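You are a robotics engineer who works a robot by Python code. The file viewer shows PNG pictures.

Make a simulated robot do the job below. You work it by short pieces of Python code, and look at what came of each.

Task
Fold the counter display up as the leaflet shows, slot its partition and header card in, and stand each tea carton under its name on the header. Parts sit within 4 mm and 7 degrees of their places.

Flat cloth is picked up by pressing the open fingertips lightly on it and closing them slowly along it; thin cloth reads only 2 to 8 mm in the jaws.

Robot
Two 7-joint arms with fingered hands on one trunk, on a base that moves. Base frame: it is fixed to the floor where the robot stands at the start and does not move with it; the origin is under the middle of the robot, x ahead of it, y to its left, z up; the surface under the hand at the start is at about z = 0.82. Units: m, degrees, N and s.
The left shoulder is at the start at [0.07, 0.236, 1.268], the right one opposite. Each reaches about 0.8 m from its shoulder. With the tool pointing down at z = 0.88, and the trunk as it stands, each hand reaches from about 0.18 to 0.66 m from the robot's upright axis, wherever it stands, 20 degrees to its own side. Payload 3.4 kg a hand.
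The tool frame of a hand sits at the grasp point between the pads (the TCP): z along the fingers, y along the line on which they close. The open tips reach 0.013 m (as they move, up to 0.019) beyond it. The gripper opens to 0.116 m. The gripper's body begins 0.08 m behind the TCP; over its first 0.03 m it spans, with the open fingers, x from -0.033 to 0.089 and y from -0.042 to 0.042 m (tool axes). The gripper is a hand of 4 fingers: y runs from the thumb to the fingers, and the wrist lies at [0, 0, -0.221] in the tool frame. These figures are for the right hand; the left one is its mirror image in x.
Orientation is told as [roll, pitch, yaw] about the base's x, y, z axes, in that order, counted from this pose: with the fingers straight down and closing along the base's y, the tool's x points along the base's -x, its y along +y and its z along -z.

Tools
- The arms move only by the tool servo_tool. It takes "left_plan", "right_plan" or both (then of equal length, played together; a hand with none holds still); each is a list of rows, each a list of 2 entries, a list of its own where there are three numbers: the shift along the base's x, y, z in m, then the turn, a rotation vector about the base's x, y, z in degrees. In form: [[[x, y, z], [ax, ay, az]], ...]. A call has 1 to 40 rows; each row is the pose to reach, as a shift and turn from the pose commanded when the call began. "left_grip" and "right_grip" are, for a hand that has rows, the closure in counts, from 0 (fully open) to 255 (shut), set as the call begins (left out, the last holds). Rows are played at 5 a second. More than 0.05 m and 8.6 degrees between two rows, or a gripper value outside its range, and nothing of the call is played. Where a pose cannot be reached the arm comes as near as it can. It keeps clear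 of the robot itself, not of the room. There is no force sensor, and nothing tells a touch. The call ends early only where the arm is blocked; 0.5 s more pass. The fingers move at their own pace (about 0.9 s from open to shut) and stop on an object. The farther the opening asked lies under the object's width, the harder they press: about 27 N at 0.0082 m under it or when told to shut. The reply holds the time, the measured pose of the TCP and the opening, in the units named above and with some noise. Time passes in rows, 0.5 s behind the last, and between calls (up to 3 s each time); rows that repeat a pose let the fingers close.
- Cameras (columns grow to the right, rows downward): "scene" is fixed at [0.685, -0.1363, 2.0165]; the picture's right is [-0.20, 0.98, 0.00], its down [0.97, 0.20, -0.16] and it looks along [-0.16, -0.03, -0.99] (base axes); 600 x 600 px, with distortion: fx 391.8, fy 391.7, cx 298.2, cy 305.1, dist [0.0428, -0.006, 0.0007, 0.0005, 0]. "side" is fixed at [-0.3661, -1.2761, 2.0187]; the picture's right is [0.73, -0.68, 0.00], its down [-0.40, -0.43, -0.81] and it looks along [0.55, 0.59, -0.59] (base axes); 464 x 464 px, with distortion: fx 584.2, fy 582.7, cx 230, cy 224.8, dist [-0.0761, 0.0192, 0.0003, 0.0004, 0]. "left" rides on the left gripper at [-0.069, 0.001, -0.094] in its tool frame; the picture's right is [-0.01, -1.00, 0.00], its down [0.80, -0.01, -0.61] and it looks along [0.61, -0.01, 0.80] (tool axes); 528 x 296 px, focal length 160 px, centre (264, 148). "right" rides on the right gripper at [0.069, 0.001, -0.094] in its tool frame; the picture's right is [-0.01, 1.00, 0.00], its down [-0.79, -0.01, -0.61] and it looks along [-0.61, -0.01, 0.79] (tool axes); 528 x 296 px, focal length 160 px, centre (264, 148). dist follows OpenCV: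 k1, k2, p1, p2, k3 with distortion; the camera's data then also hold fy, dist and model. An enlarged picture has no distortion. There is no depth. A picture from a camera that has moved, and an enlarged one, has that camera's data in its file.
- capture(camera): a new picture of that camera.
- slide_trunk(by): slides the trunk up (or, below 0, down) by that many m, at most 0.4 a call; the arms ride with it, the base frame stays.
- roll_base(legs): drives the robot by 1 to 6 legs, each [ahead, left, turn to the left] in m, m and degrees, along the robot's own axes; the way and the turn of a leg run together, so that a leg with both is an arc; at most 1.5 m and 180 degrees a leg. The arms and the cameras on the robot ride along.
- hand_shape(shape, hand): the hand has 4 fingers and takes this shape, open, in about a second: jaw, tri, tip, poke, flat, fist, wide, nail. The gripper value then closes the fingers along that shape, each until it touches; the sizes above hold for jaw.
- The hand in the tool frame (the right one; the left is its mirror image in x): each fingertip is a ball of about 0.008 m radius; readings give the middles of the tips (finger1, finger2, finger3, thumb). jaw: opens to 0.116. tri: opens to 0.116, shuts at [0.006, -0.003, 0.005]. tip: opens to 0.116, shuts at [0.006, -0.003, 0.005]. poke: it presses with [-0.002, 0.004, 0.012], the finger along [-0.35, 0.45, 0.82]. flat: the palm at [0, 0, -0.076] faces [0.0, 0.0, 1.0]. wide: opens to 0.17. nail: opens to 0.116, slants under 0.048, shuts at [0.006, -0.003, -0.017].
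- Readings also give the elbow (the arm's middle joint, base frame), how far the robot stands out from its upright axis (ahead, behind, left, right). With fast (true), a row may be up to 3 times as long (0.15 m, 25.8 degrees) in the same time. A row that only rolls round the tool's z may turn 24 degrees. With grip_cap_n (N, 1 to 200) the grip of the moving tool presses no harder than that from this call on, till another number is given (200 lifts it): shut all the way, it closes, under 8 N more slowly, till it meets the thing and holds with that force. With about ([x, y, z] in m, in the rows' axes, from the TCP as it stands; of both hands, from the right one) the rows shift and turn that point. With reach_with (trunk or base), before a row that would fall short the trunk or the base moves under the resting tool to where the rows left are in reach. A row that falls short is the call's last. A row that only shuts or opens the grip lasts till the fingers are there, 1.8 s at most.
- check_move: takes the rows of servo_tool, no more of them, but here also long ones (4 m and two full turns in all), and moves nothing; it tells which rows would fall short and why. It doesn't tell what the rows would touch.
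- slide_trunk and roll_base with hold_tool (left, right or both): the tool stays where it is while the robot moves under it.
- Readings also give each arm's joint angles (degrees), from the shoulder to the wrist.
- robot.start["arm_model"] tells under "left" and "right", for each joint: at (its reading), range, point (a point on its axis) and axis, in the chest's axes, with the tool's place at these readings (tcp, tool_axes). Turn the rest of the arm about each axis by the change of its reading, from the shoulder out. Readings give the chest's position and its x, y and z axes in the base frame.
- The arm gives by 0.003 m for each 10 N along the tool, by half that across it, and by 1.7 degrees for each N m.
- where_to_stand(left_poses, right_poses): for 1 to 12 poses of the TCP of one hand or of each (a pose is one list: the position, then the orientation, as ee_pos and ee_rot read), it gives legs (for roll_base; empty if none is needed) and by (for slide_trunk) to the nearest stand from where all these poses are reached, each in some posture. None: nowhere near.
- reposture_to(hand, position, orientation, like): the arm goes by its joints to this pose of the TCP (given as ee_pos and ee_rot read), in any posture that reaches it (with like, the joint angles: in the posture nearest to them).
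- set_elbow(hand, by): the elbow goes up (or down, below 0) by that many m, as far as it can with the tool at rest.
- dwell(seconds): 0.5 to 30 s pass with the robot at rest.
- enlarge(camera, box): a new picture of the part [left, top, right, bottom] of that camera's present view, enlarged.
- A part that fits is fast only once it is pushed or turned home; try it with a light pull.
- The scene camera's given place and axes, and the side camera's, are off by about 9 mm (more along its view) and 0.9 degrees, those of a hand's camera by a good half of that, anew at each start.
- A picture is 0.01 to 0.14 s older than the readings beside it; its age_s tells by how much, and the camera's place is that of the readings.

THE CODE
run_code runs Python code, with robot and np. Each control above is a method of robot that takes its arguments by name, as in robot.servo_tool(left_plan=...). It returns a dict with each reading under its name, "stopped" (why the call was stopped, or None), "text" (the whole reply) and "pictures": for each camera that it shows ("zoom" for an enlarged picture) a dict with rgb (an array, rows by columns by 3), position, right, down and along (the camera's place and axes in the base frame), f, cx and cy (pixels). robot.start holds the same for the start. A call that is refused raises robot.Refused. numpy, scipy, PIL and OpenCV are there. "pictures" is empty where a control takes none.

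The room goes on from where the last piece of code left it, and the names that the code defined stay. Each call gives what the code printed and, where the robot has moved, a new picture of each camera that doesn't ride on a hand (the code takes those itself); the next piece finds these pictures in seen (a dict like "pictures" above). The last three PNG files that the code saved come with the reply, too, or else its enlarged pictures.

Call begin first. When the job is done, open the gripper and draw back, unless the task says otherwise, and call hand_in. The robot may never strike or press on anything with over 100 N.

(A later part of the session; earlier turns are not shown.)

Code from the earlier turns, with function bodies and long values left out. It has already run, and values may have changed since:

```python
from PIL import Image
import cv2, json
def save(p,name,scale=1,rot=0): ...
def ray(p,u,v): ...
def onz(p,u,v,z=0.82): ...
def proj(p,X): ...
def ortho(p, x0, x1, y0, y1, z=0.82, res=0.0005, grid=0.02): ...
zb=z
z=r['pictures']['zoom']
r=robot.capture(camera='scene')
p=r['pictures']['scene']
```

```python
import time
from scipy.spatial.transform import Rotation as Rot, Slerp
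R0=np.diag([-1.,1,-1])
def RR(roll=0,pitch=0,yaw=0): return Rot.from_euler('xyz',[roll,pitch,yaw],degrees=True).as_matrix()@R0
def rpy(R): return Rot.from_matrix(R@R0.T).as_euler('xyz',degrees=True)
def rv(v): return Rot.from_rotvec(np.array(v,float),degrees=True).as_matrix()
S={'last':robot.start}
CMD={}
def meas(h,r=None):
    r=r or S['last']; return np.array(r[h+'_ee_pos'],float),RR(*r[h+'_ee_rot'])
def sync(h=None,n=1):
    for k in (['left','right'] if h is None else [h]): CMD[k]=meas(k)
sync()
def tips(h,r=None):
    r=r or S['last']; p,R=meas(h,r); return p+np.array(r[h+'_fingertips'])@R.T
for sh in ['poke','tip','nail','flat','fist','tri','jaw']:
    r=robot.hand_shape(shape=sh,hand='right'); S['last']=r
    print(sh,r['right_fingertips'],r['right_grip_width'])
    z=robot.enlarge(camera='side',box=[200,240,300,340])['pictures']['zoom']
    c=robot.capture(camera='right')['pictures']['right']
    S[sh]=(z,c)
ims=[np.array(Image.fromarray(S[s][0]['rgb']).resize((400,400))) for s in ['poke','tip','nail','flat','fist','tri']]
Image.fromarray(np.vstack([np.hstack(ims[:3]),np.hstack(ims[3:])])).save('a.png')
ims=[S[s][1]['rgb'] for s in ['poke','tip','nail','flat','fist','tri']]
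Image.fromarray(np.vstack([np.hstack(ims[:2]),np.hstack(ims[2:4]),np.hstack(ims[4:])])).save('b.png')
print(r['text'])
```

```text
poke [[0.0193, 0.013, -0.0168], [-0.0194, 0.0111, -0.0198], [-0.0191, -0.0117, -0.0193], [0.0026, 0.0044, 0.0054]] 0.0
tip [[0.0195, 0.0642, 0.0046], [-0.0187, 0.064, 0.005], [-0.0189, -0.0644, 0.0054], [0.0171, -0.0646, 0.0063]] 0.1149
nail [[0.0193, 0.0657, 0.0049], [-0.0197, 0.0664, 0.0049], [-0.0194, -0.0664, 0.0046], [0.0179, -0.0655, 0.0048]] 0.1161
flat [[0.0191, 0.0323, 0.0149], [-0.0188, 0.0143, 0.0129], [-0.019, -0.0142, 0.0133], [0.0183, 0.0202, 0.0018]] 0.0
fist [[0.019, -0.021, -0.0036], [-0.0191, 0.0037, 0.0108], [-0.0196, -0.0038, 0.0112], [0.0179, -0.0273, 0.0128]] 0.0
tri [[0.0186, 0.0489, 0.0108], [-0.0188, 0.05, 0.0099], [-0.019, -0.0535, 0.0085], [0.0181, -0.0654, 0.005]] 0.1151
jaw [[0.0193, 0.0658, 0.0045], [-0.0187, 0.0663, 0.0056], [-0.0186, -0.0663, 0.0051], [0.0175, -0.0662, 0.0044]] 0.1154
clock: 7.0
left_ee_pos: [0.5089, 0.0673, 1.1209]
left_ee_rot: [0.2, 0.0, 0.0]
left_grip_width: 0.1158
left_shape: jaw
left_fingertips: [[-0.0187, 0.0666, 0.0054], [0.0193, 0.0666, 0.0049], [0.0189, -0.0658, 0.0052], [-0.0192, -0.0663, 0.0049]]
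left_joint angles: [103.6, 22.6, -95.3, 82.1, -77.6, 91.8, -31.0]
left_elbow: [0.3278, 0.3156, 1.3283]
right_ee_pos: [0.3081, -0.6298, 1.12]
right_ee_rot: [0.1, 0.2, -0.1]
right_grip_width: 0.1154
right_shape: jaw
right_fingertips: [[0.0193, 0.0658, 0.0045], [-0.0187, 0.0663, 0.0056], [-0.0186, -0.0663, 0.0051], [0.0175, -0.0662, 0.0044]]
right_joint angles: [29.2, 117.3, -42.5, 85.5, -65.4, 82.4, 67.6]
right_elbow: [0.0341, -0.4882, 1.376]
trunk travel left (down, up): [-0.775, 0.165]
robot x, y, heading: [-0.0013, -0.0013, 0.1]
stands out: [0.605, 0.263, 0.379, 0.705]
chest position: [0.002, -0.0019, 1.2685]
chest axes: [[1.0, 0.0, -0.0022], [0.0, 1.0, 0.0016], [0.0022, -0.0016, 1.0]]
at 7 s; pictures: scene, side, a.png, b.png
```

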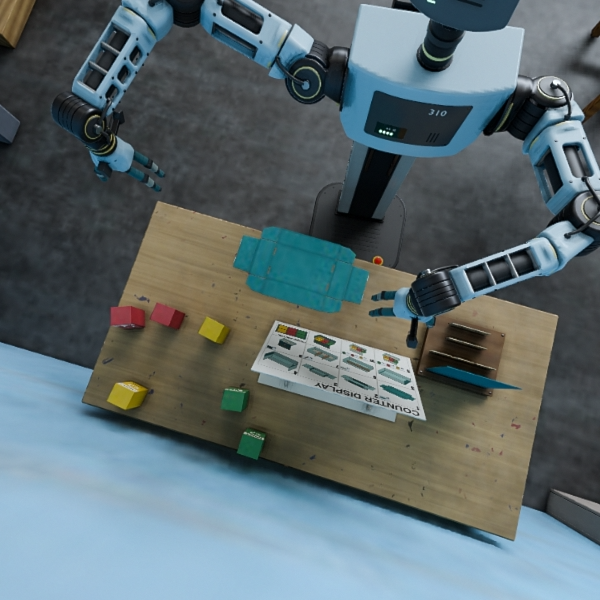

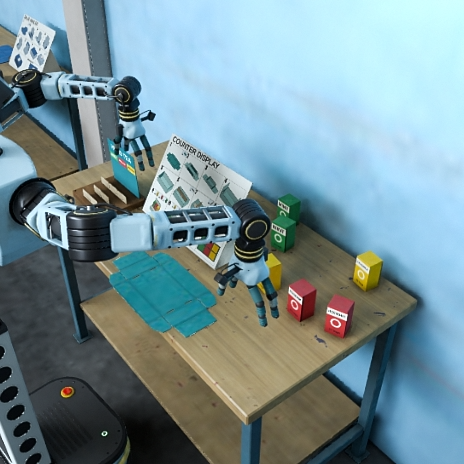

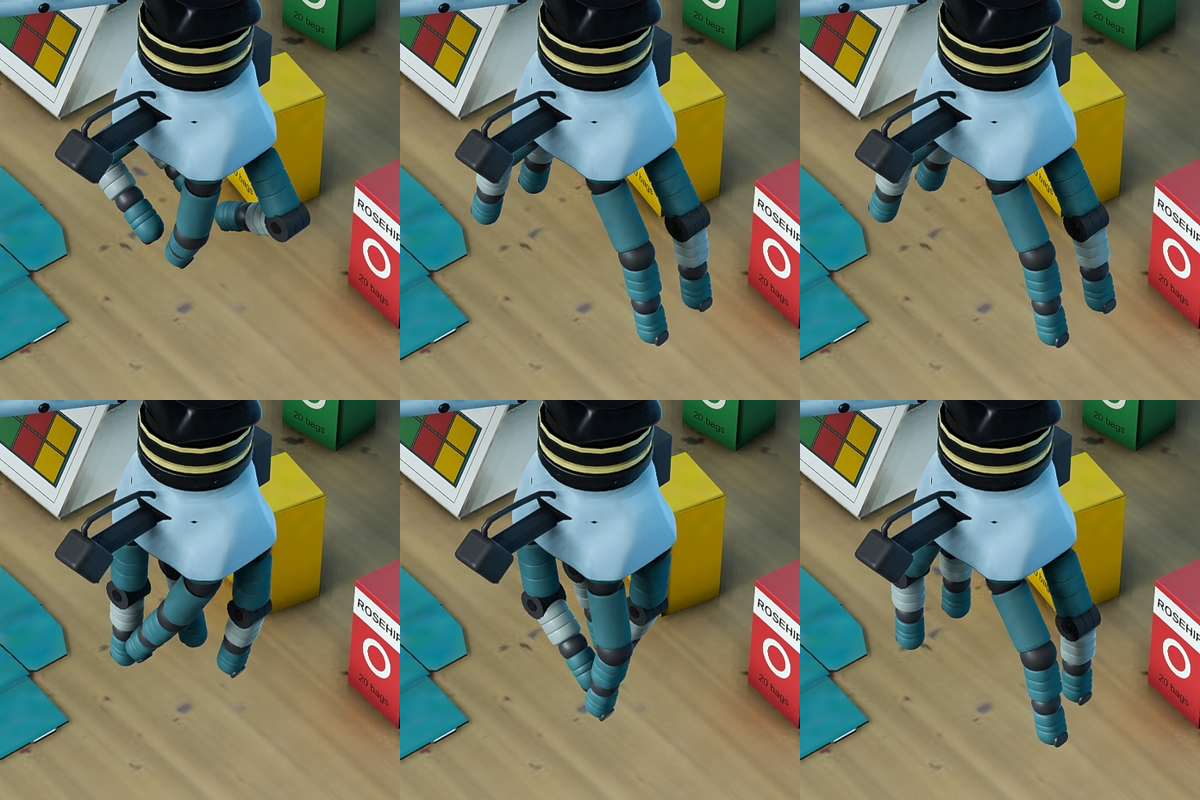

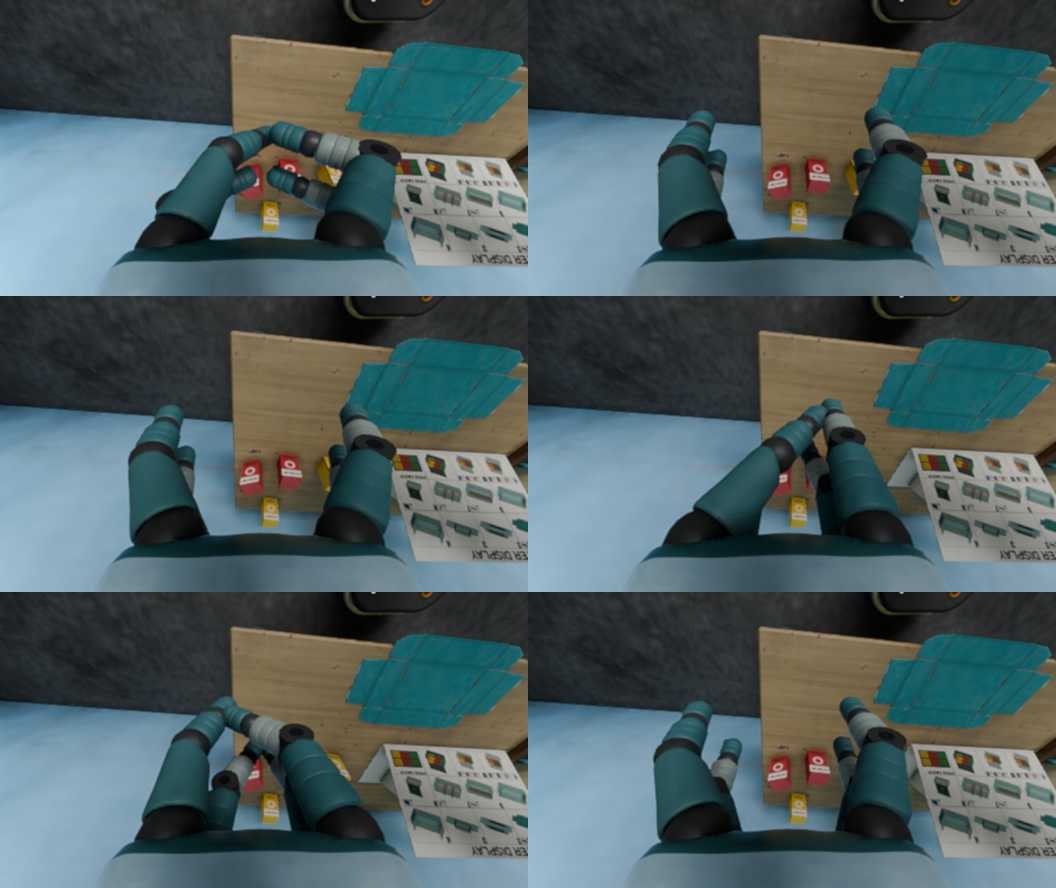

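```python
def interp(p0,R0_,p1,R1,n):
    s=Slerp([0,1],Rot.from_matrix(np.array([R0_,R1])))
    return [(p0+(p1-p0)*t, s(t).as_matrix()) for t in np.arange(1,n+1)/n]
def path(h,wps,step=0.03,ang=7):
    p,R=CMD[h]; out=[]
    for w in wps:
        p1=np.array(w[0],float) if w[0] is not None else p; R1=w[1] if w[1] is not None else R
        d=np.linalg.norm(p1-p); a=np.degrees(Rot.from_matrix(R1@R.T).magnitude())
        n=max(1,int(np.ceil(max(d/step,a/ang)-1e-6)))
        out+=interp(p,R,p1,R1,n); p,R=p1,R1
    return out
def torows(h,poses):
    p0,Rc=CMD[h]
    return [[(p-p0).tolist(),Rot.from_matrix(R@Rc.T).as_rotvec(degrees=True).tolist()] for p,R in poses]
def play(L=None,R=None,lg=None,rg=None,quiet=False,**kw):
    P={'left':L,'right':R}; G={'left':lg,'right':rg}
    for h in P:
        if P[h] is None and G[h] is not None: P[h]=[CMD[h]]
    hs=[h for h in P if P[h] is not None]
    n=max(len(P[h]) for h in hs)
    for h in hs: P[h]=list(P[h])+[P[h][-1]]*(n-len(P[h]))
    for i in range(0,n,40):
        a=dict(kw)
        for h in hs:
            a[h+'_plan']=torows(h,P[h][i:i+40])
            if G[h] is not None and i==0: a[h+'_grip']=int(G[h])
        r=robot.servo_tool(**a); S['last']=r
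        for h in hs: CMD[h]=P[h][min(i+39,n-1)]
        if r['stopped']:
            print('STOPPED:',r['stopped']); print(r['text'][:600]); 
            for h in hs: sync(h)
            raise RuntimeError('stopped')
    if not quiet:
        for h in hs: rep(h)
    return r
def rep(h):
    p,Rm=meas(h); r=S['last']
    print(h,'p',p,'rpy',rpy(Rm).round(1),'err mm',((p-CMD[h][0])*1000).round(1),'deg',Rot.from_matrix(Rm@CMD[h][1].T).as_rotvec(degrees=True).round(1),'w',r[h+'_grip_width'],'j',r[h+'_joint angles'])
def go(h,p=None,R=None,step=0.03,ang=7,g=None,**kw):
    ps=path(h,[(p,R)],step,ang)
    return play(L=ps,lg=g,**kw) if h=='left' else play(R=ps,rg=g,**kw)
def gop(h,wps,step=0.03,ang=7,g=None,**kw):
    ps=path(h,wps,step,ang)
    return play(L=ps,lg=g,**kw) if h=='left' else play(R=ps,rg=g,**kw)
def grip(h,g,n=1,**kw):
    ps=[CMD[h]]*n
    return play(L=ps,lg=g,**kw) if h=='left' else play(R=ps,rg=g,**kw)
def shape(h,s):
    S['last']=robot.hand_shape(shape=s,hand=h)
def zoom(cam,box): return robot.enlarge(camera=cam,box=[float(b) for b in box])['pictures']['zoom']
def cap(cam): return robot.capture(camera=cam)['pictures'][cam]
TAB={}
for sh in ['jaw','tip','nail','tri']:
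    shape('right',sh)
    for g in [0,64,128,160,192,224,255]:
        r=grip('right',g,n=3,quiet=True)
        TAB[sh,g]=(r['right_grip_width'],np.array(r['right_fingertips']))
        print(sh,g,r['right_grip_width'],r['right_fingertips'])
        if g in(160,255): S[sh,g]=zoom('side',[205,245,285,325])
ims=[np.array(Image.fromarray(S[s,g]['rgb']).resize((350,350))) for g in (160,255) for s in ['jaw','tip','nail','tri']]
Image.fromarray(np.vstack([np.hstack(ims[:4]),np.hstack(ims[4:])])).save('a.png')
```

```text
jaw 0 0.1154 [[0.0193, 0.0658, 0.0045], [-0.0187, 0.0663, 0.0056], [-0.0186, -0.0663, 0.0051], [0.0175, -0.0662, 0.0044]]
jaw 64 0.086 [[0.0185, 0.0508, 0.0045], [-0.0178, 0.0507, 0.005], [-0.0192, -0.0506, 0.0042], [0.0178, -0.0509, 0.005]]
jaw 128 0.0571 [[0.0187, 0.0363, 0.0037], [-0.019, 0.0372, 0.004], [-0.0195, -0.037, 0.0044], [0.0193, -0.0378, 0.0049]]
jaw 160 0.0413 [[0.0187, 0.0296, 0.0042], [-0.0192, 0.0289, 0.0044], [-0.0198, -0.0297, 0.0055], [0.0186, -0.0303, 0.0057]]
jaw 192 0.0267 [[0.0193, 0.0219, 0.0044], [-0.0197, 0.0221, 0.005], [-0.0181, -0.022, 0.0052], [0.0185, -0.0229, 0.0052]]
jaw 224 0.0138 [[0.0187, 0.0151, 0.0049], [-0.0186, 0.0152, 0.0047], [-0.0195, -0.0151, 0.0053], [0.0194, -0.0149, 0.0052]]
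jaw 255 0.0002 [[0.019, 0.0043, 0.0038], [-0.0188, 0.0053, 0.0033], [-0.0187, -0.0046, 0.0049], [0.0189, -0.0033, 0.0041]]
tip 0 0.1159 [[0.019, 0.0649, 0.0055], [-0.0191, 0.0659, 0.0052], [-0.0192, -0.0666, 0.0051], [0.0193, -0.0663, 0.0046]]
tip 64 0.087 [[0.0193, 0.0509, 0.0052], [-0.0194, 0.0511, 0.0041], [-0.0186, -0.0505, 0.0045], [0.019, -0.0511, 0.005]]
tip 128 0.0571 [[0.0197, 0.0371, 0.005], [-0.019, 0.0367, 0.0049], [-0.0194, -0.0365, 0.005], [0.019, -0.0364, 0.0039]]
tip 160 0.0417 [[0.0198, 0.0286, 0.0052], [-0.0189, 0.0293, 0.0048], [-0.0196, -0.0291, 0.0045], [0.0187, -0.0288, 0.0052]]
tip 192 0.0277 [[0.0188, 0.0213, 0.0039], [-0.0192, 0.0218, 0.0049], [-0.0185, -0.0217, 0.005], [0.0188, -0.0214, 0.005]]
tip 224 0.0138 [[0.0193, 0.0148, 0.0049], [-0.0191, 0.0154, 0.0037], [-0.0187, -0.0153, 0.005], [0.0189, -0.0149, 0.0037]]
tip 255 0.0002 [[0.0196, 0.0051, 0.0053], [-0.0192, 0.0046, 0.0034], [-0.019, -0.0041, 0.0039], [0.0189, -0.0034, 0.0027]]
nail 0 0.1151 [[0.0185, 0.0663, 0.0052], [-0.0185, 0.0669, 0.0041], [-0.0194, -0.0659, 0.0039], [0.0188, -0.0662, 0.0048]]
nail 64 0.0873 [[0.0193, 0.0517, 0.0052], [-0.0195, 0.052, 0.0047], [-0.0186, -0.0511, 0.0036], [0.019, -0.0516, 0.0049]]
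nail 128 0.0578 [[0.0189, 0.0352, -0.0084], [-0.0189, 0.0347, -0.0081], [-0.0192, -0.0343, -0.0068], [0.0192, -0.036, -0.008]]
nail 160 0.0427 [[0.0189, 0.0279, -0.015], [-0.019, 0.0272, -0.0153], [-0.0197, -0.0271, -0.0143], [0.0189, -0.0274, -0.0157]]
nail 192 0.0277 [[0.0192, 0.0217, -0.0169], [-0.0196, 0.0223, -0.0175], [-0.019, -0.0223, -0.017], [0.0191, -0.0213, -0.0169]]
nail 224 0.0146 [[0.0194, 0.0147, -0.0174], [-0.0194, 0.0152, -0.0181], [-0.0192, -0.015, -0.018], [0.0187, -0.0154, -0.0172]]
nail 255 0.0 [[0.019, 0.005, -0.0188], [-0.0186, 0.0043, -0.0186], [-0.0186, -0.0047, -0.019], [0.0194, -0.0048, -0.0189]]
tri 0 0.1156 [[0.0193, 0.0651, 0.0053], [-0.0195, 0.0664, 0.0054], [-0.0194, -0.066, 0.0053], [0.0189, -0.066, 0.0049]]
tri 64 0.0861 [[0.0187, 0.0517, 0.004], [-0.0195, 0.0502, 0.0052], [-0.0185, -0.0506, 0.0041], [0.0191, -0.0522, 0.0052]]
tri 128 0.0575 [[0.0187, 0.0366, 0.0036], [-0.0192, 0.0366, 0.0039], [-0.0191, -0.0366, 0.0053], [0.0187, -0.037, 0.0042]]
tri 160 0.0416 [[0.0189, 0.0289, 0.0051], [-0.0184, 0.0288, 0.0049], [-0.0191, -0.0283, 0.0042], [0.0187, -0.0284, 0.0049]]
tri 192 0.0287 [[0.0187, 0.0224, 0.0056], [-0.0192, 0.0221, 0.0046], [-0.0188, -0.0221, 0.0054], [0.0191, -0.0218, 0.0056]]
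tri 224 0.0147 [[0.0189, 0.0147, 0.0044], [-0.0195, 0.0152, 0.0031], [-0.0192, -0.0149, 0.0035], [0.019, -0.0154, 0.0038]]
tri 255 0.0001 [[0.0184, 0.0054, 0.0038], [-0.0189, 0.0043, 0.0041], [-0.0198, -0.0049, 0.0024], [0.0197, -0.0028, 0.0026]]
at 50 s; pictures: scene, side, a.png
```

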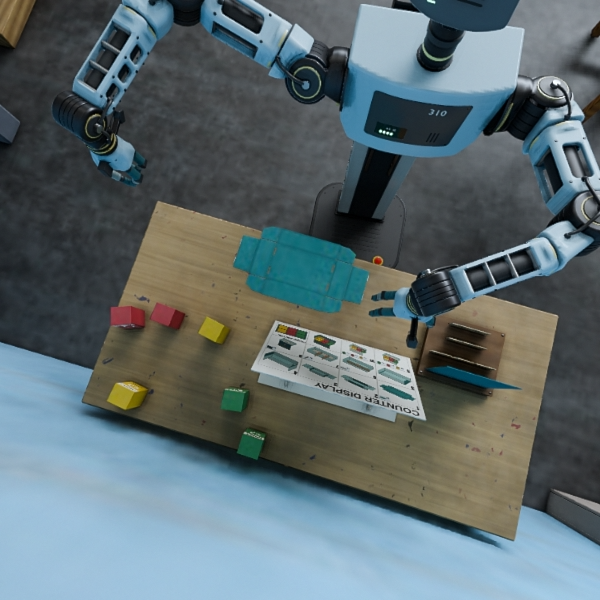

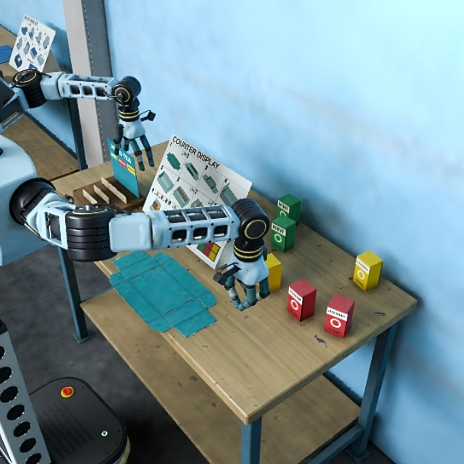

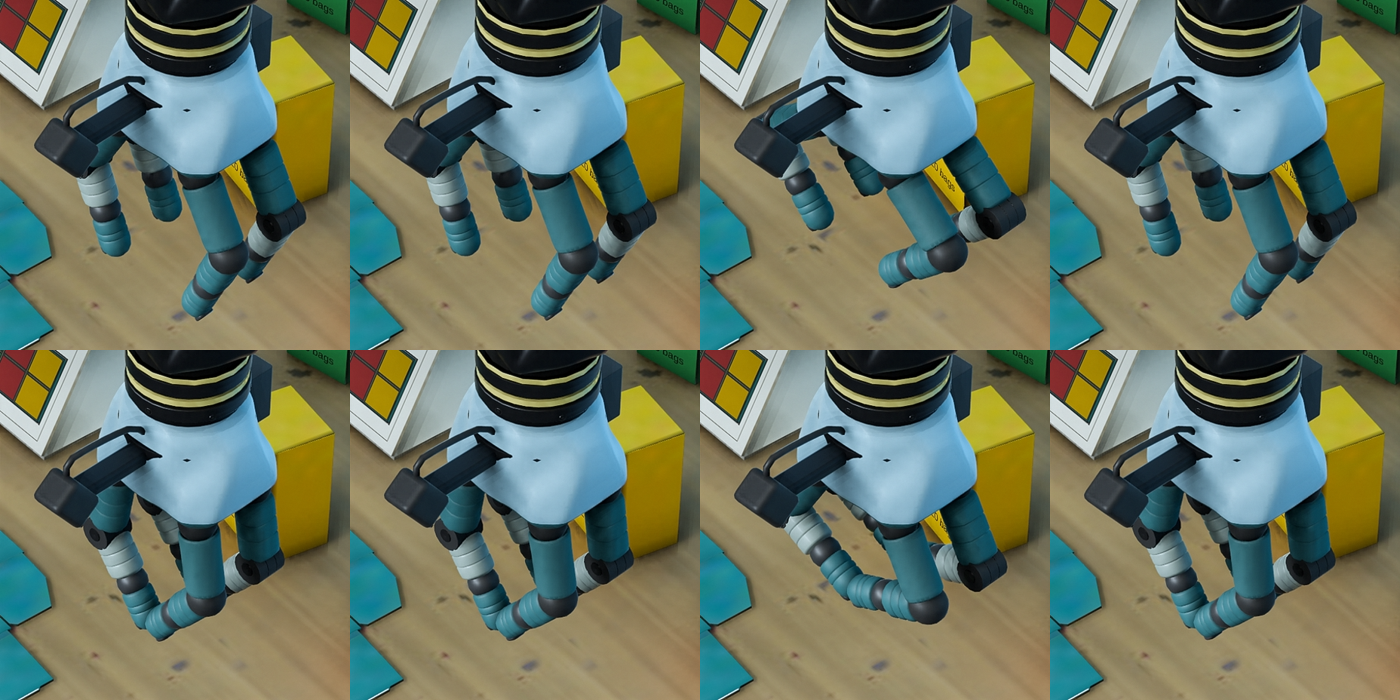

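```python
shape('right','jaw')
go('right',[0.33,-0.40,1.12],RR(),g=0)
go('left',[0.42,0.25,1.14],RR())
r=robot.roll_base(legs=[[-0.06,-0.153,0],[0,0,-5.2]]); S['last']=r; sync()
print(r['text'])
z=zoom('right',[132,0,396,148]); print(z['rgb'].shape,z['f'])
z=zoom('right',[0,0,528,296]); print(z['rgb'].shape,z['f'])
save(z,'a.png',2)
```

```text
right p [ 0.3279 -0.3976  1.1208] rpy [0.1 0.  0. ] err mm [-2.1  2.4  0.8] deg [ 0.1 -0.   0. ] w 0.1159 j [25.5, 122.0, -24.6, 127.0, -64.2, 76.5, 110.2]
left p [0.4194 0.2505 1.1392] rpy [ 0.1 -0.1  0. ] err mm [-0.6  0.5 -0.8] deg [ 0.1 -0.1  0. ] w 0.1158 j [107.2, 63.6, -92.6, 114.7, -77.7, 98.3, -38.1]
clock: 57.2
left_ee_pos: [0.3817, 0.0574, 1.1384]
left_ee_rot: [-0.2, 0.0, -5.1]
left_grip_width: 0.1158
left_shape: jaw
left_fingertips: [[-0.0187, 0.0666, 0.0054], [0.0193, 0.0666, 0.0049], [0.0189, -0.0658, 0.0052], [-0.0192, -0.0663, 0.0049]]
left_joint angles: [107.1, 63.8, -92.5, 114.7, -77.6, 98.2, -38.4]
left_elbow: [0.1902, 0.2935, 1.3096]
right_ee_pos: [0.2337, -0.5785, 1.1215]
right_ee_rot: [-0.1, -0.2, -5.1]
right_grip_width: 0.1159
right_shape: jaw
right_fingertips: [[0.0193, 0.0661, 0.0049], [-0.0192, 0.0661, 0.006], [-0.0196, -0.0661, 0.0045], [0.0182, -0.0658, 0.0051]]
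right_joint angles: [25.5, 122.0, -24.6, 126.8, -64.3, 76.5, 110.1]
right_elbow: [-0.064, -0.6315, 1.4001]
trunk travel left (down, up): [-0.775, 0.165]
robot x, y, heading: [-0.0589, -0.1539, -5.1]
stands out: [0.516, 0.263, 0.535, 0.546]
chest position: [-0.0554, -0.1545, 1.2685]
chest axes: [[0.9962, -0.0875, -0.0022], [0.0875, 0.9962, -0.001], [0.0022, 0.0008, 1.0]]
(296, 528, 3) 321.1
(296, 528, 3) 160.5
at 57 s; pictures: scene, side, a.png
```

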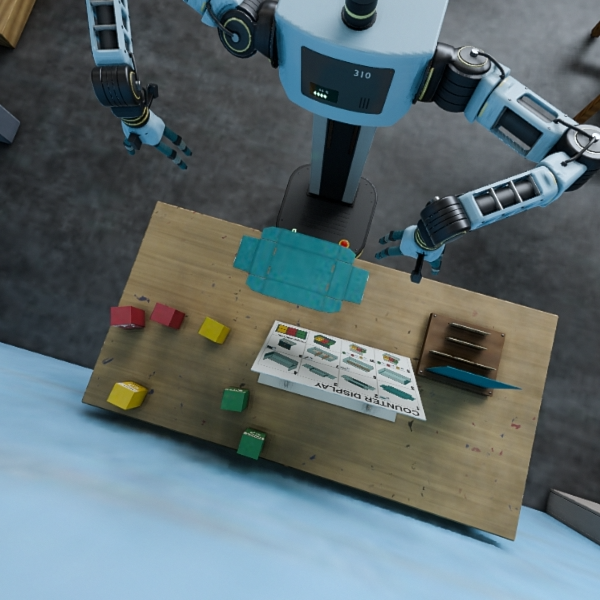

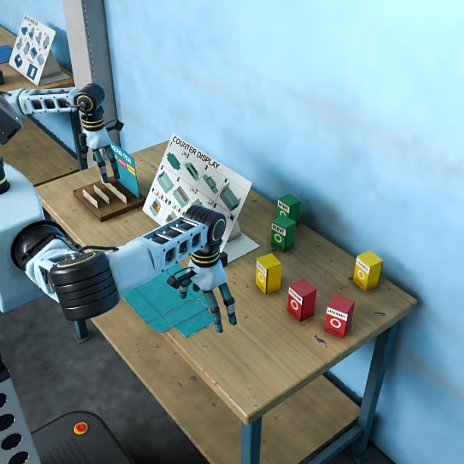

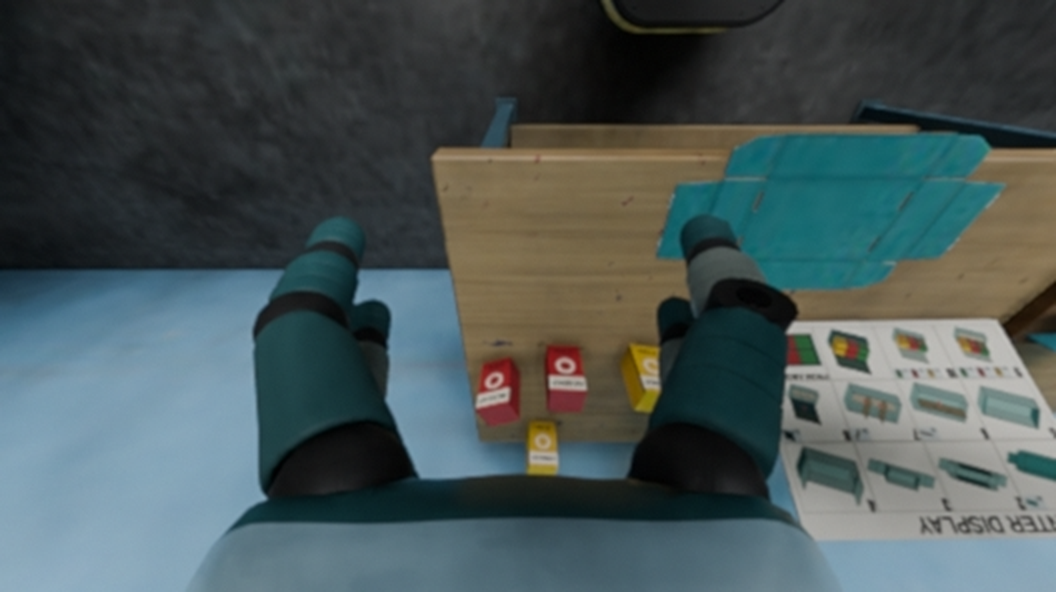

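```python
def hold(hs,n=2,**kw):
    if isinstance(hs,str): hs=[hs]
    return play(L=[CMD['left']]*n if 'left' in hs else None,R=[CMD['right']]*n if 'right' in hs else None,**kw)
def tiles(cam,k,box=None):
    W,H={'scene':(600,600),'side':(464,464)}.get(cam,(528,296))
    l,t,r_,b=box or (0,0,W,H); out=[]
    w=W/k; h=H/k
    nx=int(np.ceil((r_-l)/w*1.03-0.04)); ny=int(np.ceil((b-t)/h*1.03-0.04))
    for y in (np.linspace(t,b-h,ny) if ny>1 else [min(t,H-h)]):
        for x in (np.linspace(l,r_-w,nx) if nx>1 else [min(l,W-w)]):
            out.append(zoom(cam,[x,y,x+w,y+h]))
    return out
t0=time.time()
CAL={'left':[],'right':[]}
play(L=path('left',[([0.28,0.25,1.14],RR(0,0,60))]))
for p,e in [([0.33,-0.42,0.98],(0,0,0)),([0.30,-0.22,0.97],(0,0,0)),([0.40,-0.33,0.95],(0,0,80)),([0.40,-0.38,1.0],(15,0,90)),([0.42,-0.22,0.96],(0,0,170)),([0.42,-0.36,0.94],(0,0,180)),([0.38,-0.12,0.95],(0,-20,120)),([0.36,-0.30,0.92],(0,15,45))]:
    Rm=RR(*e)
    go('right',p,Rm,quiet=True); hold('right',3)
    CAL['right'].append((meas('right'),tiles('right',2,(0,0,528,296))))
go('right',[0.22,-0.58,1.12],RR(0,0,45))
print(time.time()-t0)
Image.fromarray(np.vstack([np.hstack([c[1][0]['rgb'],c[1][1]['rgb']]) for c in CAL['right'][:4]])).save('a.png')
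print(len(CAL['right'][0][1]))
```

```text
left p [0.278  0.2488 1.1423] rpy [-0.2 -0.1 59.9] err mm [-2.  -1.2  2.3] deg [-0.  -0.2 -0.1] w 0.1158 j [110.3, 106.2, -87.6, 125.4, -81.7, 110.8, -4.5]
right p [ 0.3274 -0.4243  0.9779] rpy [-0.1 -0.1 -0.1] err mm [-2.6 -4.3 -2.1] deg [-0.1 -0.1 -0.1] w 0.1159 j [-48.1, 137.8, 27.1, 119.2, -74.6, 49.9, 139.6]
right p [ 0.3103 -0.304   0.9747] rpy [-0.1 -0.1 -0.1] err mm [ 10.3 -84.    4.7] deg [-0.1 -0.1 -0.1] w 0.1159 j [-65.9, 146.9, 51.4, 120.3, -84.0, 59.0, 163.9]
right p [ 0.4113 -0.4125  0.9532] rpy [ 0.3  0.1 80.1] err mm [ 11.3 -82.5   3.2] deg [-0.   0.3  0.1] w 0.1159 j [-67.4, 143.8, 42.0, 95.7, -71.7, 55.8, 50.8]
right p [ 0.4107 -0.4644  1.0042] rpy [15.2 -0.3 89.9] err mm [ 10.7 -84.4   4.2] deg [ 0.3  0.2 -0.1] w 0.1159 j [-67.4, 145.1, 43.6, 78.3, -56.0, 77.5, 22.0]
right p [ 0.4111 -0.4511  1.0016] rpy [13.8 -1.  96.6] err mm [  -8.9 -231.1   41.6] deg [ -9.4  11.5 -72.9] w 0.1159 j [-67.2, 145.8, 44.1, 80.8, -57.6, 75.6, 18.6]
right p [ 0.4089 -0.5936  0.982 ] rpy [ 14.   -0.8 106.3] err mm [ -11.1 -233.6   42. ] deg [-11.5   9.7 -73.2] w 0.1159 j [-66.4, 140.7, 30.6, 68.7, -54.6, 73.8, -11.7]
right p [ 0.37   -0.3523  0.9924] rpy [33.1 -6.4 45.4] err mm [ -10.  -232.3   42.4] deg [ -9.5  35.6 -64.6] w 0.1159 j [-65.8, 146.7, 35.8, 86.0, -24.3, 64.5, 51.6]
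right p [ 0.3503 -0.5312  0.9624] rpy [ -0.6   3.1 -28.7] err mm [  -9.7 -231.2   42.4] deg [  1.2 -12.7 -73.3] w 0.1159 j [-47.5, 134.7, 14.7, 103.3, -60.8, 49.1, 139.5]
right p [ 0.2127 -0.8118  1.1616] rpy [ 13.9  -1.  -28.2] err mm [  -7.3 -231.8   41.6] deg [ 14.9   1.1 -72.7] w 0.1159 j [16.2, 116.7, -32.7, 68.5, -47.1, 88.5, 79.0]
72.47798585891724
9
at 86 s; pictures: scene, side, a.png
```

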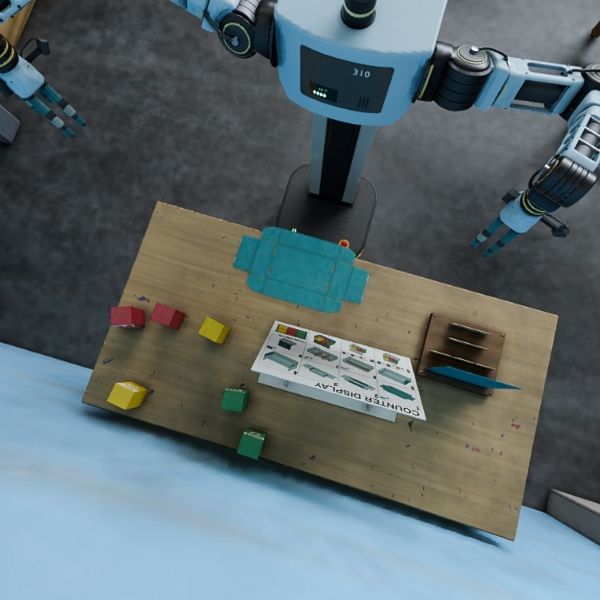

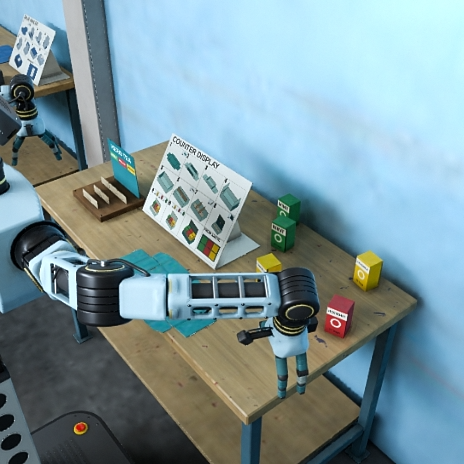

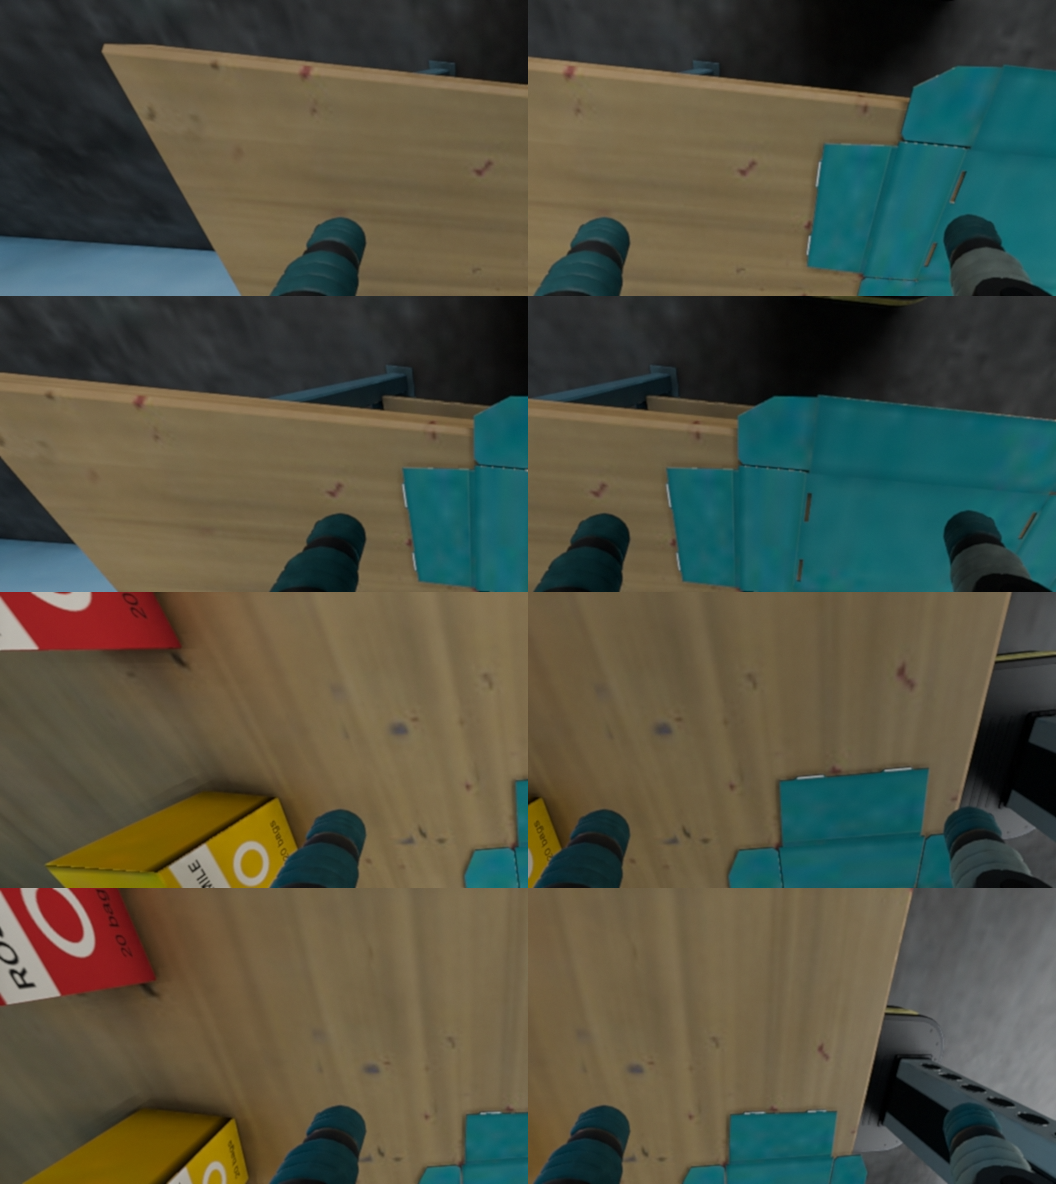

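```python
sync()
AM=robot.start['arm_model']
def chest():
    r=S['last']; return np.array(r['chest position']),np.array(r['chest axes']).T
def fk_c(h,q):
    m=AM[h]; Rm=np.eye(3); t=np.zeros(3); pts=[];axs=[]
    for i in range(7):
        a=np.array(m['axis'][i]); a=a/np.linalg.norm(a); c=np.array(m['point'][i])
        pts.append(Rm@c+t); axs.append(Rm@a)
        Ri=rv(a*(q[i]-m['at'][i])); t=t+Rm@(c-Ri@c); Rm=Rm@Ri
    return Rm@np.array(m['tcp'])+t, Rm@np.array(m['tool_axes']).T, np.array(pts),np.array(axs)
def fk(h,q,ch=None):
    c,C=ch or chest(); p,Rm,pts,axs=fk_c(h,q); return c+C@p,C@Rm,c+pts@C.T,axs@C.T
for h in ['left','right']:
    p,Rm,pts,_=fk(h,S['last'][h+'_joint angles']); print(p,meas(h)[0],rpy(Rm),rpy(meas(h)[1]),pts[3],S['last'][h+'_elbow'])
def ik(h,p,Rm,q0,ch=None,it=100,center=0.0):
    q=np.array(q0,float); rg=np.array(AM[h]['range']); mid=rg.mean(1); half=(rg[:,1]-rg[:,0])/2
    for k in range(it):
        pp,RR_,pts,axs=fk(h,q,ch)
        e=np.r_[p-pp,0.3*Rot.from_matrix(Rm@RR_.T).as_rotvec()]
        J=np.vstack([np.cross(axs,pp-pts).T,0.3*axs.T])
        Ji=J.T@np.linalg.inv(J@J.T+1e-4*np.eye(6))
        dq=Ji@e
        if center and k<it-10: 
            x=(q-mid)/half; dq+=(np.eye(7)-Ji@J)@(-center*x**5)
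        dq*=min(1,0.3/max(1e-9,np.abs(dq).max()))
        q=np.clip(q+np.degrees(dq),rg[:,0]+1,rg[:,1]-1)
        if not center and np.linalg.norm(e)<1e-4: break
    return q,np.linalg.norm(e),(np.minimum(q-rg[:,0],rg[:,1]-q)).min()
print(robot.check_move(right_plan=torows('right',[(np.array([0.30,-0.22,0.97]),RR())])))
for yaw in [0,45,90,135,180]:
    q,e,m=ik('right',np.array([0.36,-0.2,0.85]),RR(0,0,yaw),[60,40,-70,90,-70,80,0],center=0.5); print(yaw,q.round(0),round(e,4),m.round(0),fk('right',q)[2][3])
for yaw in [0,45,90,135,180]:
    q,e,m=ik('left',np.array([0.36,-0.2,0.85]),RR(0,0,yaw),[60,40,-70,90,-70,80,0],center=0.5); print(yaw,q.round(0),round(e,4),m.round(0),fk('left',q)[2][3])
```

```text
[0.2772 0.2516 1.1409] [0.2778 0.2494 1.1414] [-0.3086 -0.1125 59.8526] [-0.2 -0.1 59.9] [0.009  0.3487 1.2516] [0.0085, 0.3463, 1.2545]
[ 0.2116 -0.8095  1.1633] [ 0.2127 -0.8118  1.1616] [ 13.8438  -1.0539 -28.3519] [ 13.9  -1.  -28.2] [-0.0386 -0.6447  1.3805] [-0.0408, -0.6479, 1.3825]
{'stopped': None, 'text': 'every row is in reach\nright fingertips at the last pose, as now bent (base frame): [[0.279, -0.154, 0.965], [0.317, -0.154, 0.965], [0.316, -0.286, 0.965], [0.278, -0.286, 0.965]]', 'every row is in reach': '', 'right fingertips at the last pose, as now bent (base frame)': [[0.279, -0.154, 0.965], [0.317, -0.154, 0.965], [0.316, -0.286, 0.965], [0.278, -0.286, 0.965]], 'pictures': {}}
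0 [  57.   16.  -86.   86. -121.   83.  156.] 0.0 16.0 [ 0.2149 -0.4629  1.1244]
45 [  68.   15.  -99.   86. -110.   74.  115.] 0.0 38.0 [ 0.2361 -0.4627  1.1644]
90 [  70.   15. -102.   86. -109.   73.   71.] 0.0 38.0 [ 0.2392 -0.4616  1.1713]
135 [  70.   15. -102.   86. -109.   72.   26.] 0.0 38.0 [ 0.2395 -0.4615  1.1719]
180 [  70.   15. -102.   86. -109.   72.  -19.] 0.0 38.0 [ 0.2395 -0.4615  1.1719]
0 [  70.   11. -102.   83. -108.   73.   -9.] 0.0 34.0 [0.2891 0.0794 1.1705]
45 [  70.   11. -102.   83. -108.   73.   36.] 0.0 34.0 [0.2891 0.0794 1.1705]
90 [  70.   12. -102.   83. -108.   73.   81.] 0.0 35.0 [0.2887 0.0797 1.1694]
135 [  67.   12.  -98.   83. -111.   75.  125.] 0.0 35.0 [0.2846 0.082  1.1595]
180 [  53.   12.  -80.   83. -126.   87.  164.] 0.0 8.0 [0.2545 0.0839 1.1067]
at 86 s; pictures: scene, side
```

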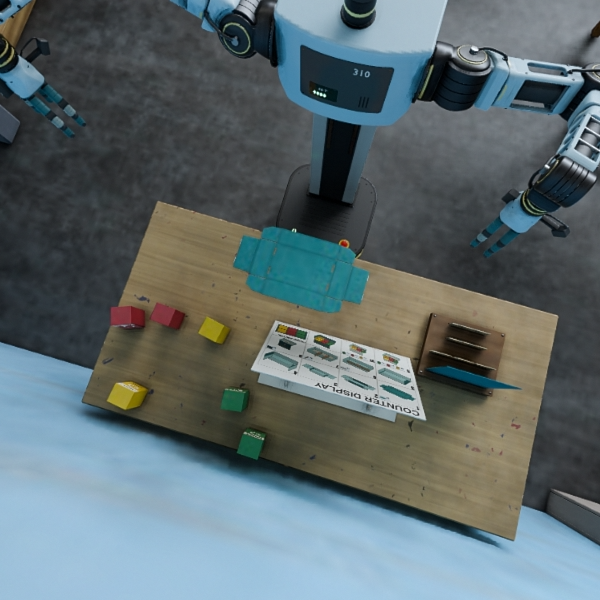

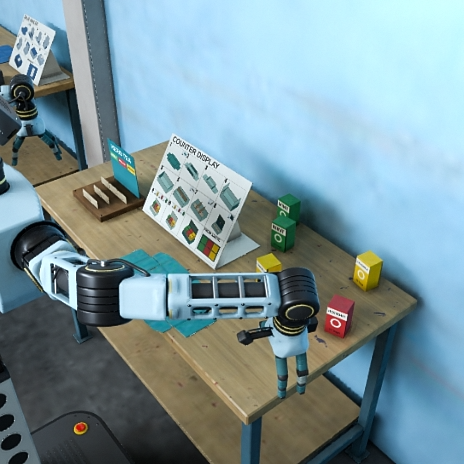

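```python
def play(L=None,R=None,lg=None,rg=None,quiet=False,check=True,tol=0.015,**kw):
    P={'left':L,'right':R}; G={'left':lg,'right':rg}
    for h in P:
        if P[h] is None and G[h] is not None: P[h]=[CMD[h]]
    hs=[h for h in P if P[h] is not None]
    n=max(len(P[h]) for h in hs)
    for h in hs: P[h]=list(P[h])+[P[h][-1]]*(n-len(P[h]))
    for i in range(0,n,40):
        a={}
        for h in hs: a[h+'_plan']=torows(h,P[h][i:i+40])
        if check:
            c=robot.check_move(**a)
            if 'every row is in reach' not in c['text'] or 'short' in c['text']:
                raise RuntimeError('CHECK: '+c['text'])
        a.update(kw)
        for h in hs:
            if G[h] is not None and i==0: a[h+'_grip']=int(G[h])
        r=robot.servo_tool(**a); S['last']=r
        for h in hs: CMD[h]=P[h][min(i+39,n-1)]
        extra=[l for l in r['text'].split('\n') if l.split(':')[0] not in KEYS]
        if extra: print('NOTE:',extra)
        bad=r['stopped'] or any(np.linalg.norm(meas(h)[0]-CMD[h][0])>tol or Rot.from_matrix(meas(h)[1]@CMD[h][1].T).magnitude()>0.09 for h in hs) or any('short' in l for l in extra)
        if bad:
            print('STOPPED:',r['stopped'])
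            for h in hs: rep(h); sync(h)
            raise RuntimeError('stopped or off')
    if not quiet:
        for h in hs: rep(h)
    return r
KEYS=[l.split(':')[0] for l in S['last']['text'].split('\n')]; print(KEYS)
def repo(h,p,Rm,q0=[75,25,-95,90,-100,80,0]):
    best=None
    for j7 in [-100,0,100]:
        q,e,m=ik(h,np.array(p,float),Rm,list(q0[:6])+[j7],center=0.3)
        if e<1e-3 and (best is None or m>best[1]): best=(q,m)
    q=best[0]
    r=robot.reposture_to(hand=h,position=[float(v) for v in p],orientation=[float(v) for v in rpy(Rm)],like=q.tolist()); S['last']=r
    S['last']=robot.dwell(seconds=0.5)
    CMD[h]=(np.array(p,float),Rm); rep(h); print(q.round(0), r['stopped'])
go('right',[0.33,-0.62,1.12],RR(0,0,20))
repo('right',[0.38,-0.46,1.08],RR(0,0,60))
repo('left',[0.36,0.12,1.08],RR(0,0,100))
```

```text
['clock', 'left_ee_pos', 'left_ee_rot', 'left_grip_width', 'left_shape', 'left_fingertips', 'left_joint angles', 'left_elbow', 'right_ee_pos', 'right_ee_rot', 'right_grip_width', 'right_shape', 'right_fingertips', 'right_joint angles', 'right_elbow', "right joints allow a turn about the tool's z of", 'trunk travel left (down, up)', 'robot x, y, heading', 'stands out', 'chest position', 'chest axes']
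right p [ 0.3283 -0.6178  1.1185] rpy [ 0.   0.2 20. ] err mm [-1.7  2.2 -1.5] deg [-0.1  0.2 -0. ] w 0.1159 j [-12.0, 122.1, 3.9, 102.0, -60.5, 75.3, 77.7]
right p [ 0.3803 -0.4599  1.0797] rpy [ 0.1  0.1 59.9] err mm [ 0.3  0.1 -0.3] deg [-0.   0.1 -0.1] w 0.1159 j [98.6, 60.2, -93.9, 105.6, -85.0, 92.5, 70.4]
[100.  60. -96. 105. -85.  91.  70.] None
left p [0.3601 0.121  1.0795] rpy [  0.2   0.2 100.1] err mm [ 0.1  1.  -0.5] deg [-0.2  0.2  0.1] w 0.1158 j [97.5, 78.5, -90.2, 121.6, -84.9, 95.3, 58.4]
[ 93.  78. -86. 121. -86.  95.  59.] None
at 95 s; pictures: scene, side
```

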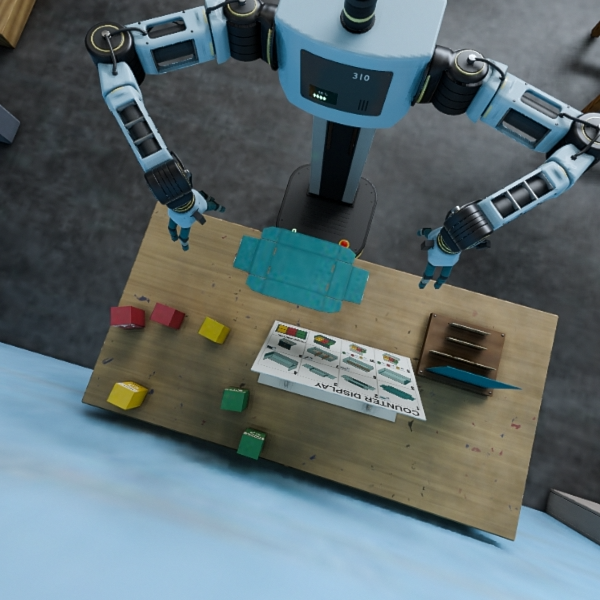

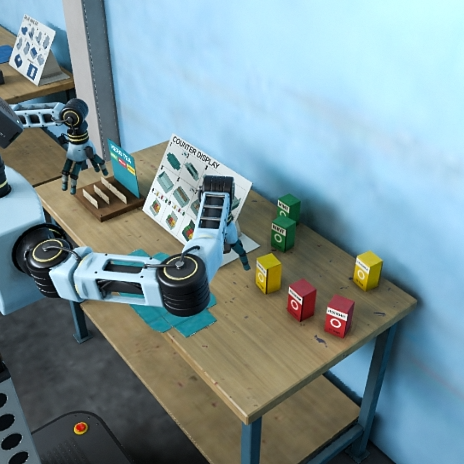

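```python
KEYS+=["left joints allow a turn about the tool's z of"]
def tiles(cam,k,box=None):
    W,H={'scene':(600,600),'side':(464,464)}.get(cam,(528,296))
    l,t,r_,b=box or (0,0,W,H); out=[]
    w=W/k; h=H/k
    nx=int(np.ceil((r_-l)/w-1e-3)); ny=int(np.ceil((b-t)/h-1e-3))
    for y in (np.linspace(t,b-h,ny) if ny>1 else [min(t,H-h)]):
        for x in (np.linspace(l,r_-w,nx) if nx>1 else [min(l,W-w)]):
            out.append(zoom(cam,[x,y,x+w,y+h]))
    return out
SC0=tiles('scene',5,(110,190,570,550))
for p,e in [([0.40,-0.33,0.96],(0,0,80)),([0.40,-0.20,0.97],(0,0,20)),([0.42,-0.22,0.96],(0,0,170)),([0.42,-0.36,0.94],(0,0,180)),([0.40,-0.12,0.95],(20,0,100)),([0.43,-0.28,0.93],(0,-15,45))]:
    go('right',p,RR(*e),quiet=True); hold('right',3)
    CAL['right'].append((meas('right'),tiles('right',2)))
go('right',[0.38,-0.50,1.05],RR(0,0,90))
for p,e in [([0.40,0.0,0.96],(0,0,100)),([0.41,-0.15,0.97],(0,0,160)),([0.42,-0.16,0.96],(0,0,10)),([0.44,-0.02,0.94],(0,0,0)),([0.42,-0.25,0.95],(-20,0,80)),([0.45,-0.1,0.93],(0,-15,135)),([0.40,0.06,1.0],(0,0,170))]:
    go('left',p,RR(*e),quiet=True); hold('left',3)
    CAL['left'].append((meas('left'),tiles('left',2)))
go('left',[0.38,0.12,1.05],RR(0,0,90))
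```

```text
right p [ 0.3992 -0.3303  0.9605] rpy [-0.2  0.2 80. ] err mm [-0.8 -0.3  0.5] deg [-0.2 -0.2  0. ] w 0.1159 j [86.0, 38.4, -98.6, 99.4, -95.4, 79.6, 66.8]
right p [ 0.401  -0.2     0.9692] rpy [-0.1  0.2 20.2] err mm [ 1.   0.  -0.8] deg [-0.2  0.2  0.2] w 0.1159 j [84.9, 15.3, -96.0, 87.1, -94.6, 82.5, 137.1]
right p [ 0.4209 -0.2212  0.9602] rpy [  0.1   0.2 170. ] err mm [ 0.9 -1.2  0.2] deg [-0.1 -0.2 -0. ] w 0.1159 j [85.4, 16.9, -98.1, 83.8, -93.8, 80.1, -17.3]
right p [ 0.4202 -0.3593  0.9411] rpy [  0.2  -0.1 179.9] err mm [0.2 0.7 1.1] deg [-0.2  0.1 -0.1] w 0.1159 j [85.5, 38.8, -101.4, 92.9, -94.5, 76.1, -39.8]
right p [ 0.3995 -0.1189  0.9505] rpy [ 20.2  -0.2 100.3] err mm [-0.5  1.1  0.5] deg [0.2 0.2 0.3] w 0.1159 j [79.5, -19.4, -96.8, 30.4, -80.7, 96.2, 34.9]
right p [ 0.4296 -0.2807  0.9311] rpy [  0.1 -15.2  44.9] err mm [-0.4 -0.7  1.1] deg [ 0.2 -0.1 -0.1] w 0.1159 j [81.3, 36.6, -100.3, 98.5, -103.5, 61.1, 105.2]
right p [ 0.3807 -0.5032  1.0483] rpy [-0.1 -0.3 89.9] err mm [ 0.7 -3.2 -1.7] deg [ 0.3 -0.1 -0.1] w 0.1159 j [96.4, 65.4, -96.7, 103.9, -87.6, 88.3, 33.3]
left p [0.4004 0.0005 0.96  ] rpy [  0.2   0.  100.1] err mm [0.4 0.5 0. ] deg [-0.   0.2  0.1] w 0.1158 j [83.3, 52.0, -96.7, 109.0, -97.8, 80.0, 73.1]
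left p [ 0.4093 -0.1499  0.9694] rpy [ -0.2  -0.1 160. ] err mm [-0.7  0.1 -0.6] deg [ 0.2  0.  -0. ] w 0.1158 j [83.7, 23.5, -94.7, 92.3, -96.4, 83.2, 144.4]
left p [ 0.4206 -0.1607  0.9583] rpy [ 0.2  0.2 10.1] err mm [ 0.6 -0.7 -1.7] deg [0.2 0.2 0.1] w 0.1158 j [85.0, 20.0, -98.2, 86.8, -94.2, 80.1, -7.4]
left p [ 0.4404 -0.0196  0.94  ] rpy [ 0.1  0.2 -0.1] err mm [0.4 0.4 0. ] deg [ 0.1  0.2 -0.1] w 0.1158 j [83.8, 43.1, -100.0, 96.2, -96.1, 76.4, -30.9]
left p [ 0.4188 -0.2511  0.949 ] rpy [-20.1  -0.1  79.9] err mm [-1.2 -1.1 -1. ] deg [ 0.1 -0.1 -0.1] w 0.1158 j [78.8, 8.6, -96.7, 89.8, -121.4, 78.0, 81.2]
left p [ 0.4492 -0.1001  0.9309] rpy [ -0.3 -15.  134.9] err mm [-0.8 -0.1  0.9] deg [ 0.2 -0.2 -0.2] w 0.1158 j [74.7, 15.4, -87.9, 66.2, -100.2, 96.8, 101.2]
left p [0.4003 0.0612 1.0012] rpy [  0.2  -0.1 170. ] err mm [0.3 1.2 1.2] deg [-0.2  0.1  0. ] w 0.1158 j [72.9, 62.7, -77.7, 112.6, -98.2, 90.2, 134.1]
left p [0.3805 0.1198 1.0509] rpy [-0.   0.3 90.2] err mm [ 0.5 -0.2  0.9] deg [-0.3 -0.   0.2] w 0.1158 j [76.5, 75.3, -73.9, 117.5, -91.6, 94.0, 46.8]
at 147 s; pictures: scene, side, 298_zoom.png, 299_zoom.png, 300_zoom.png
```

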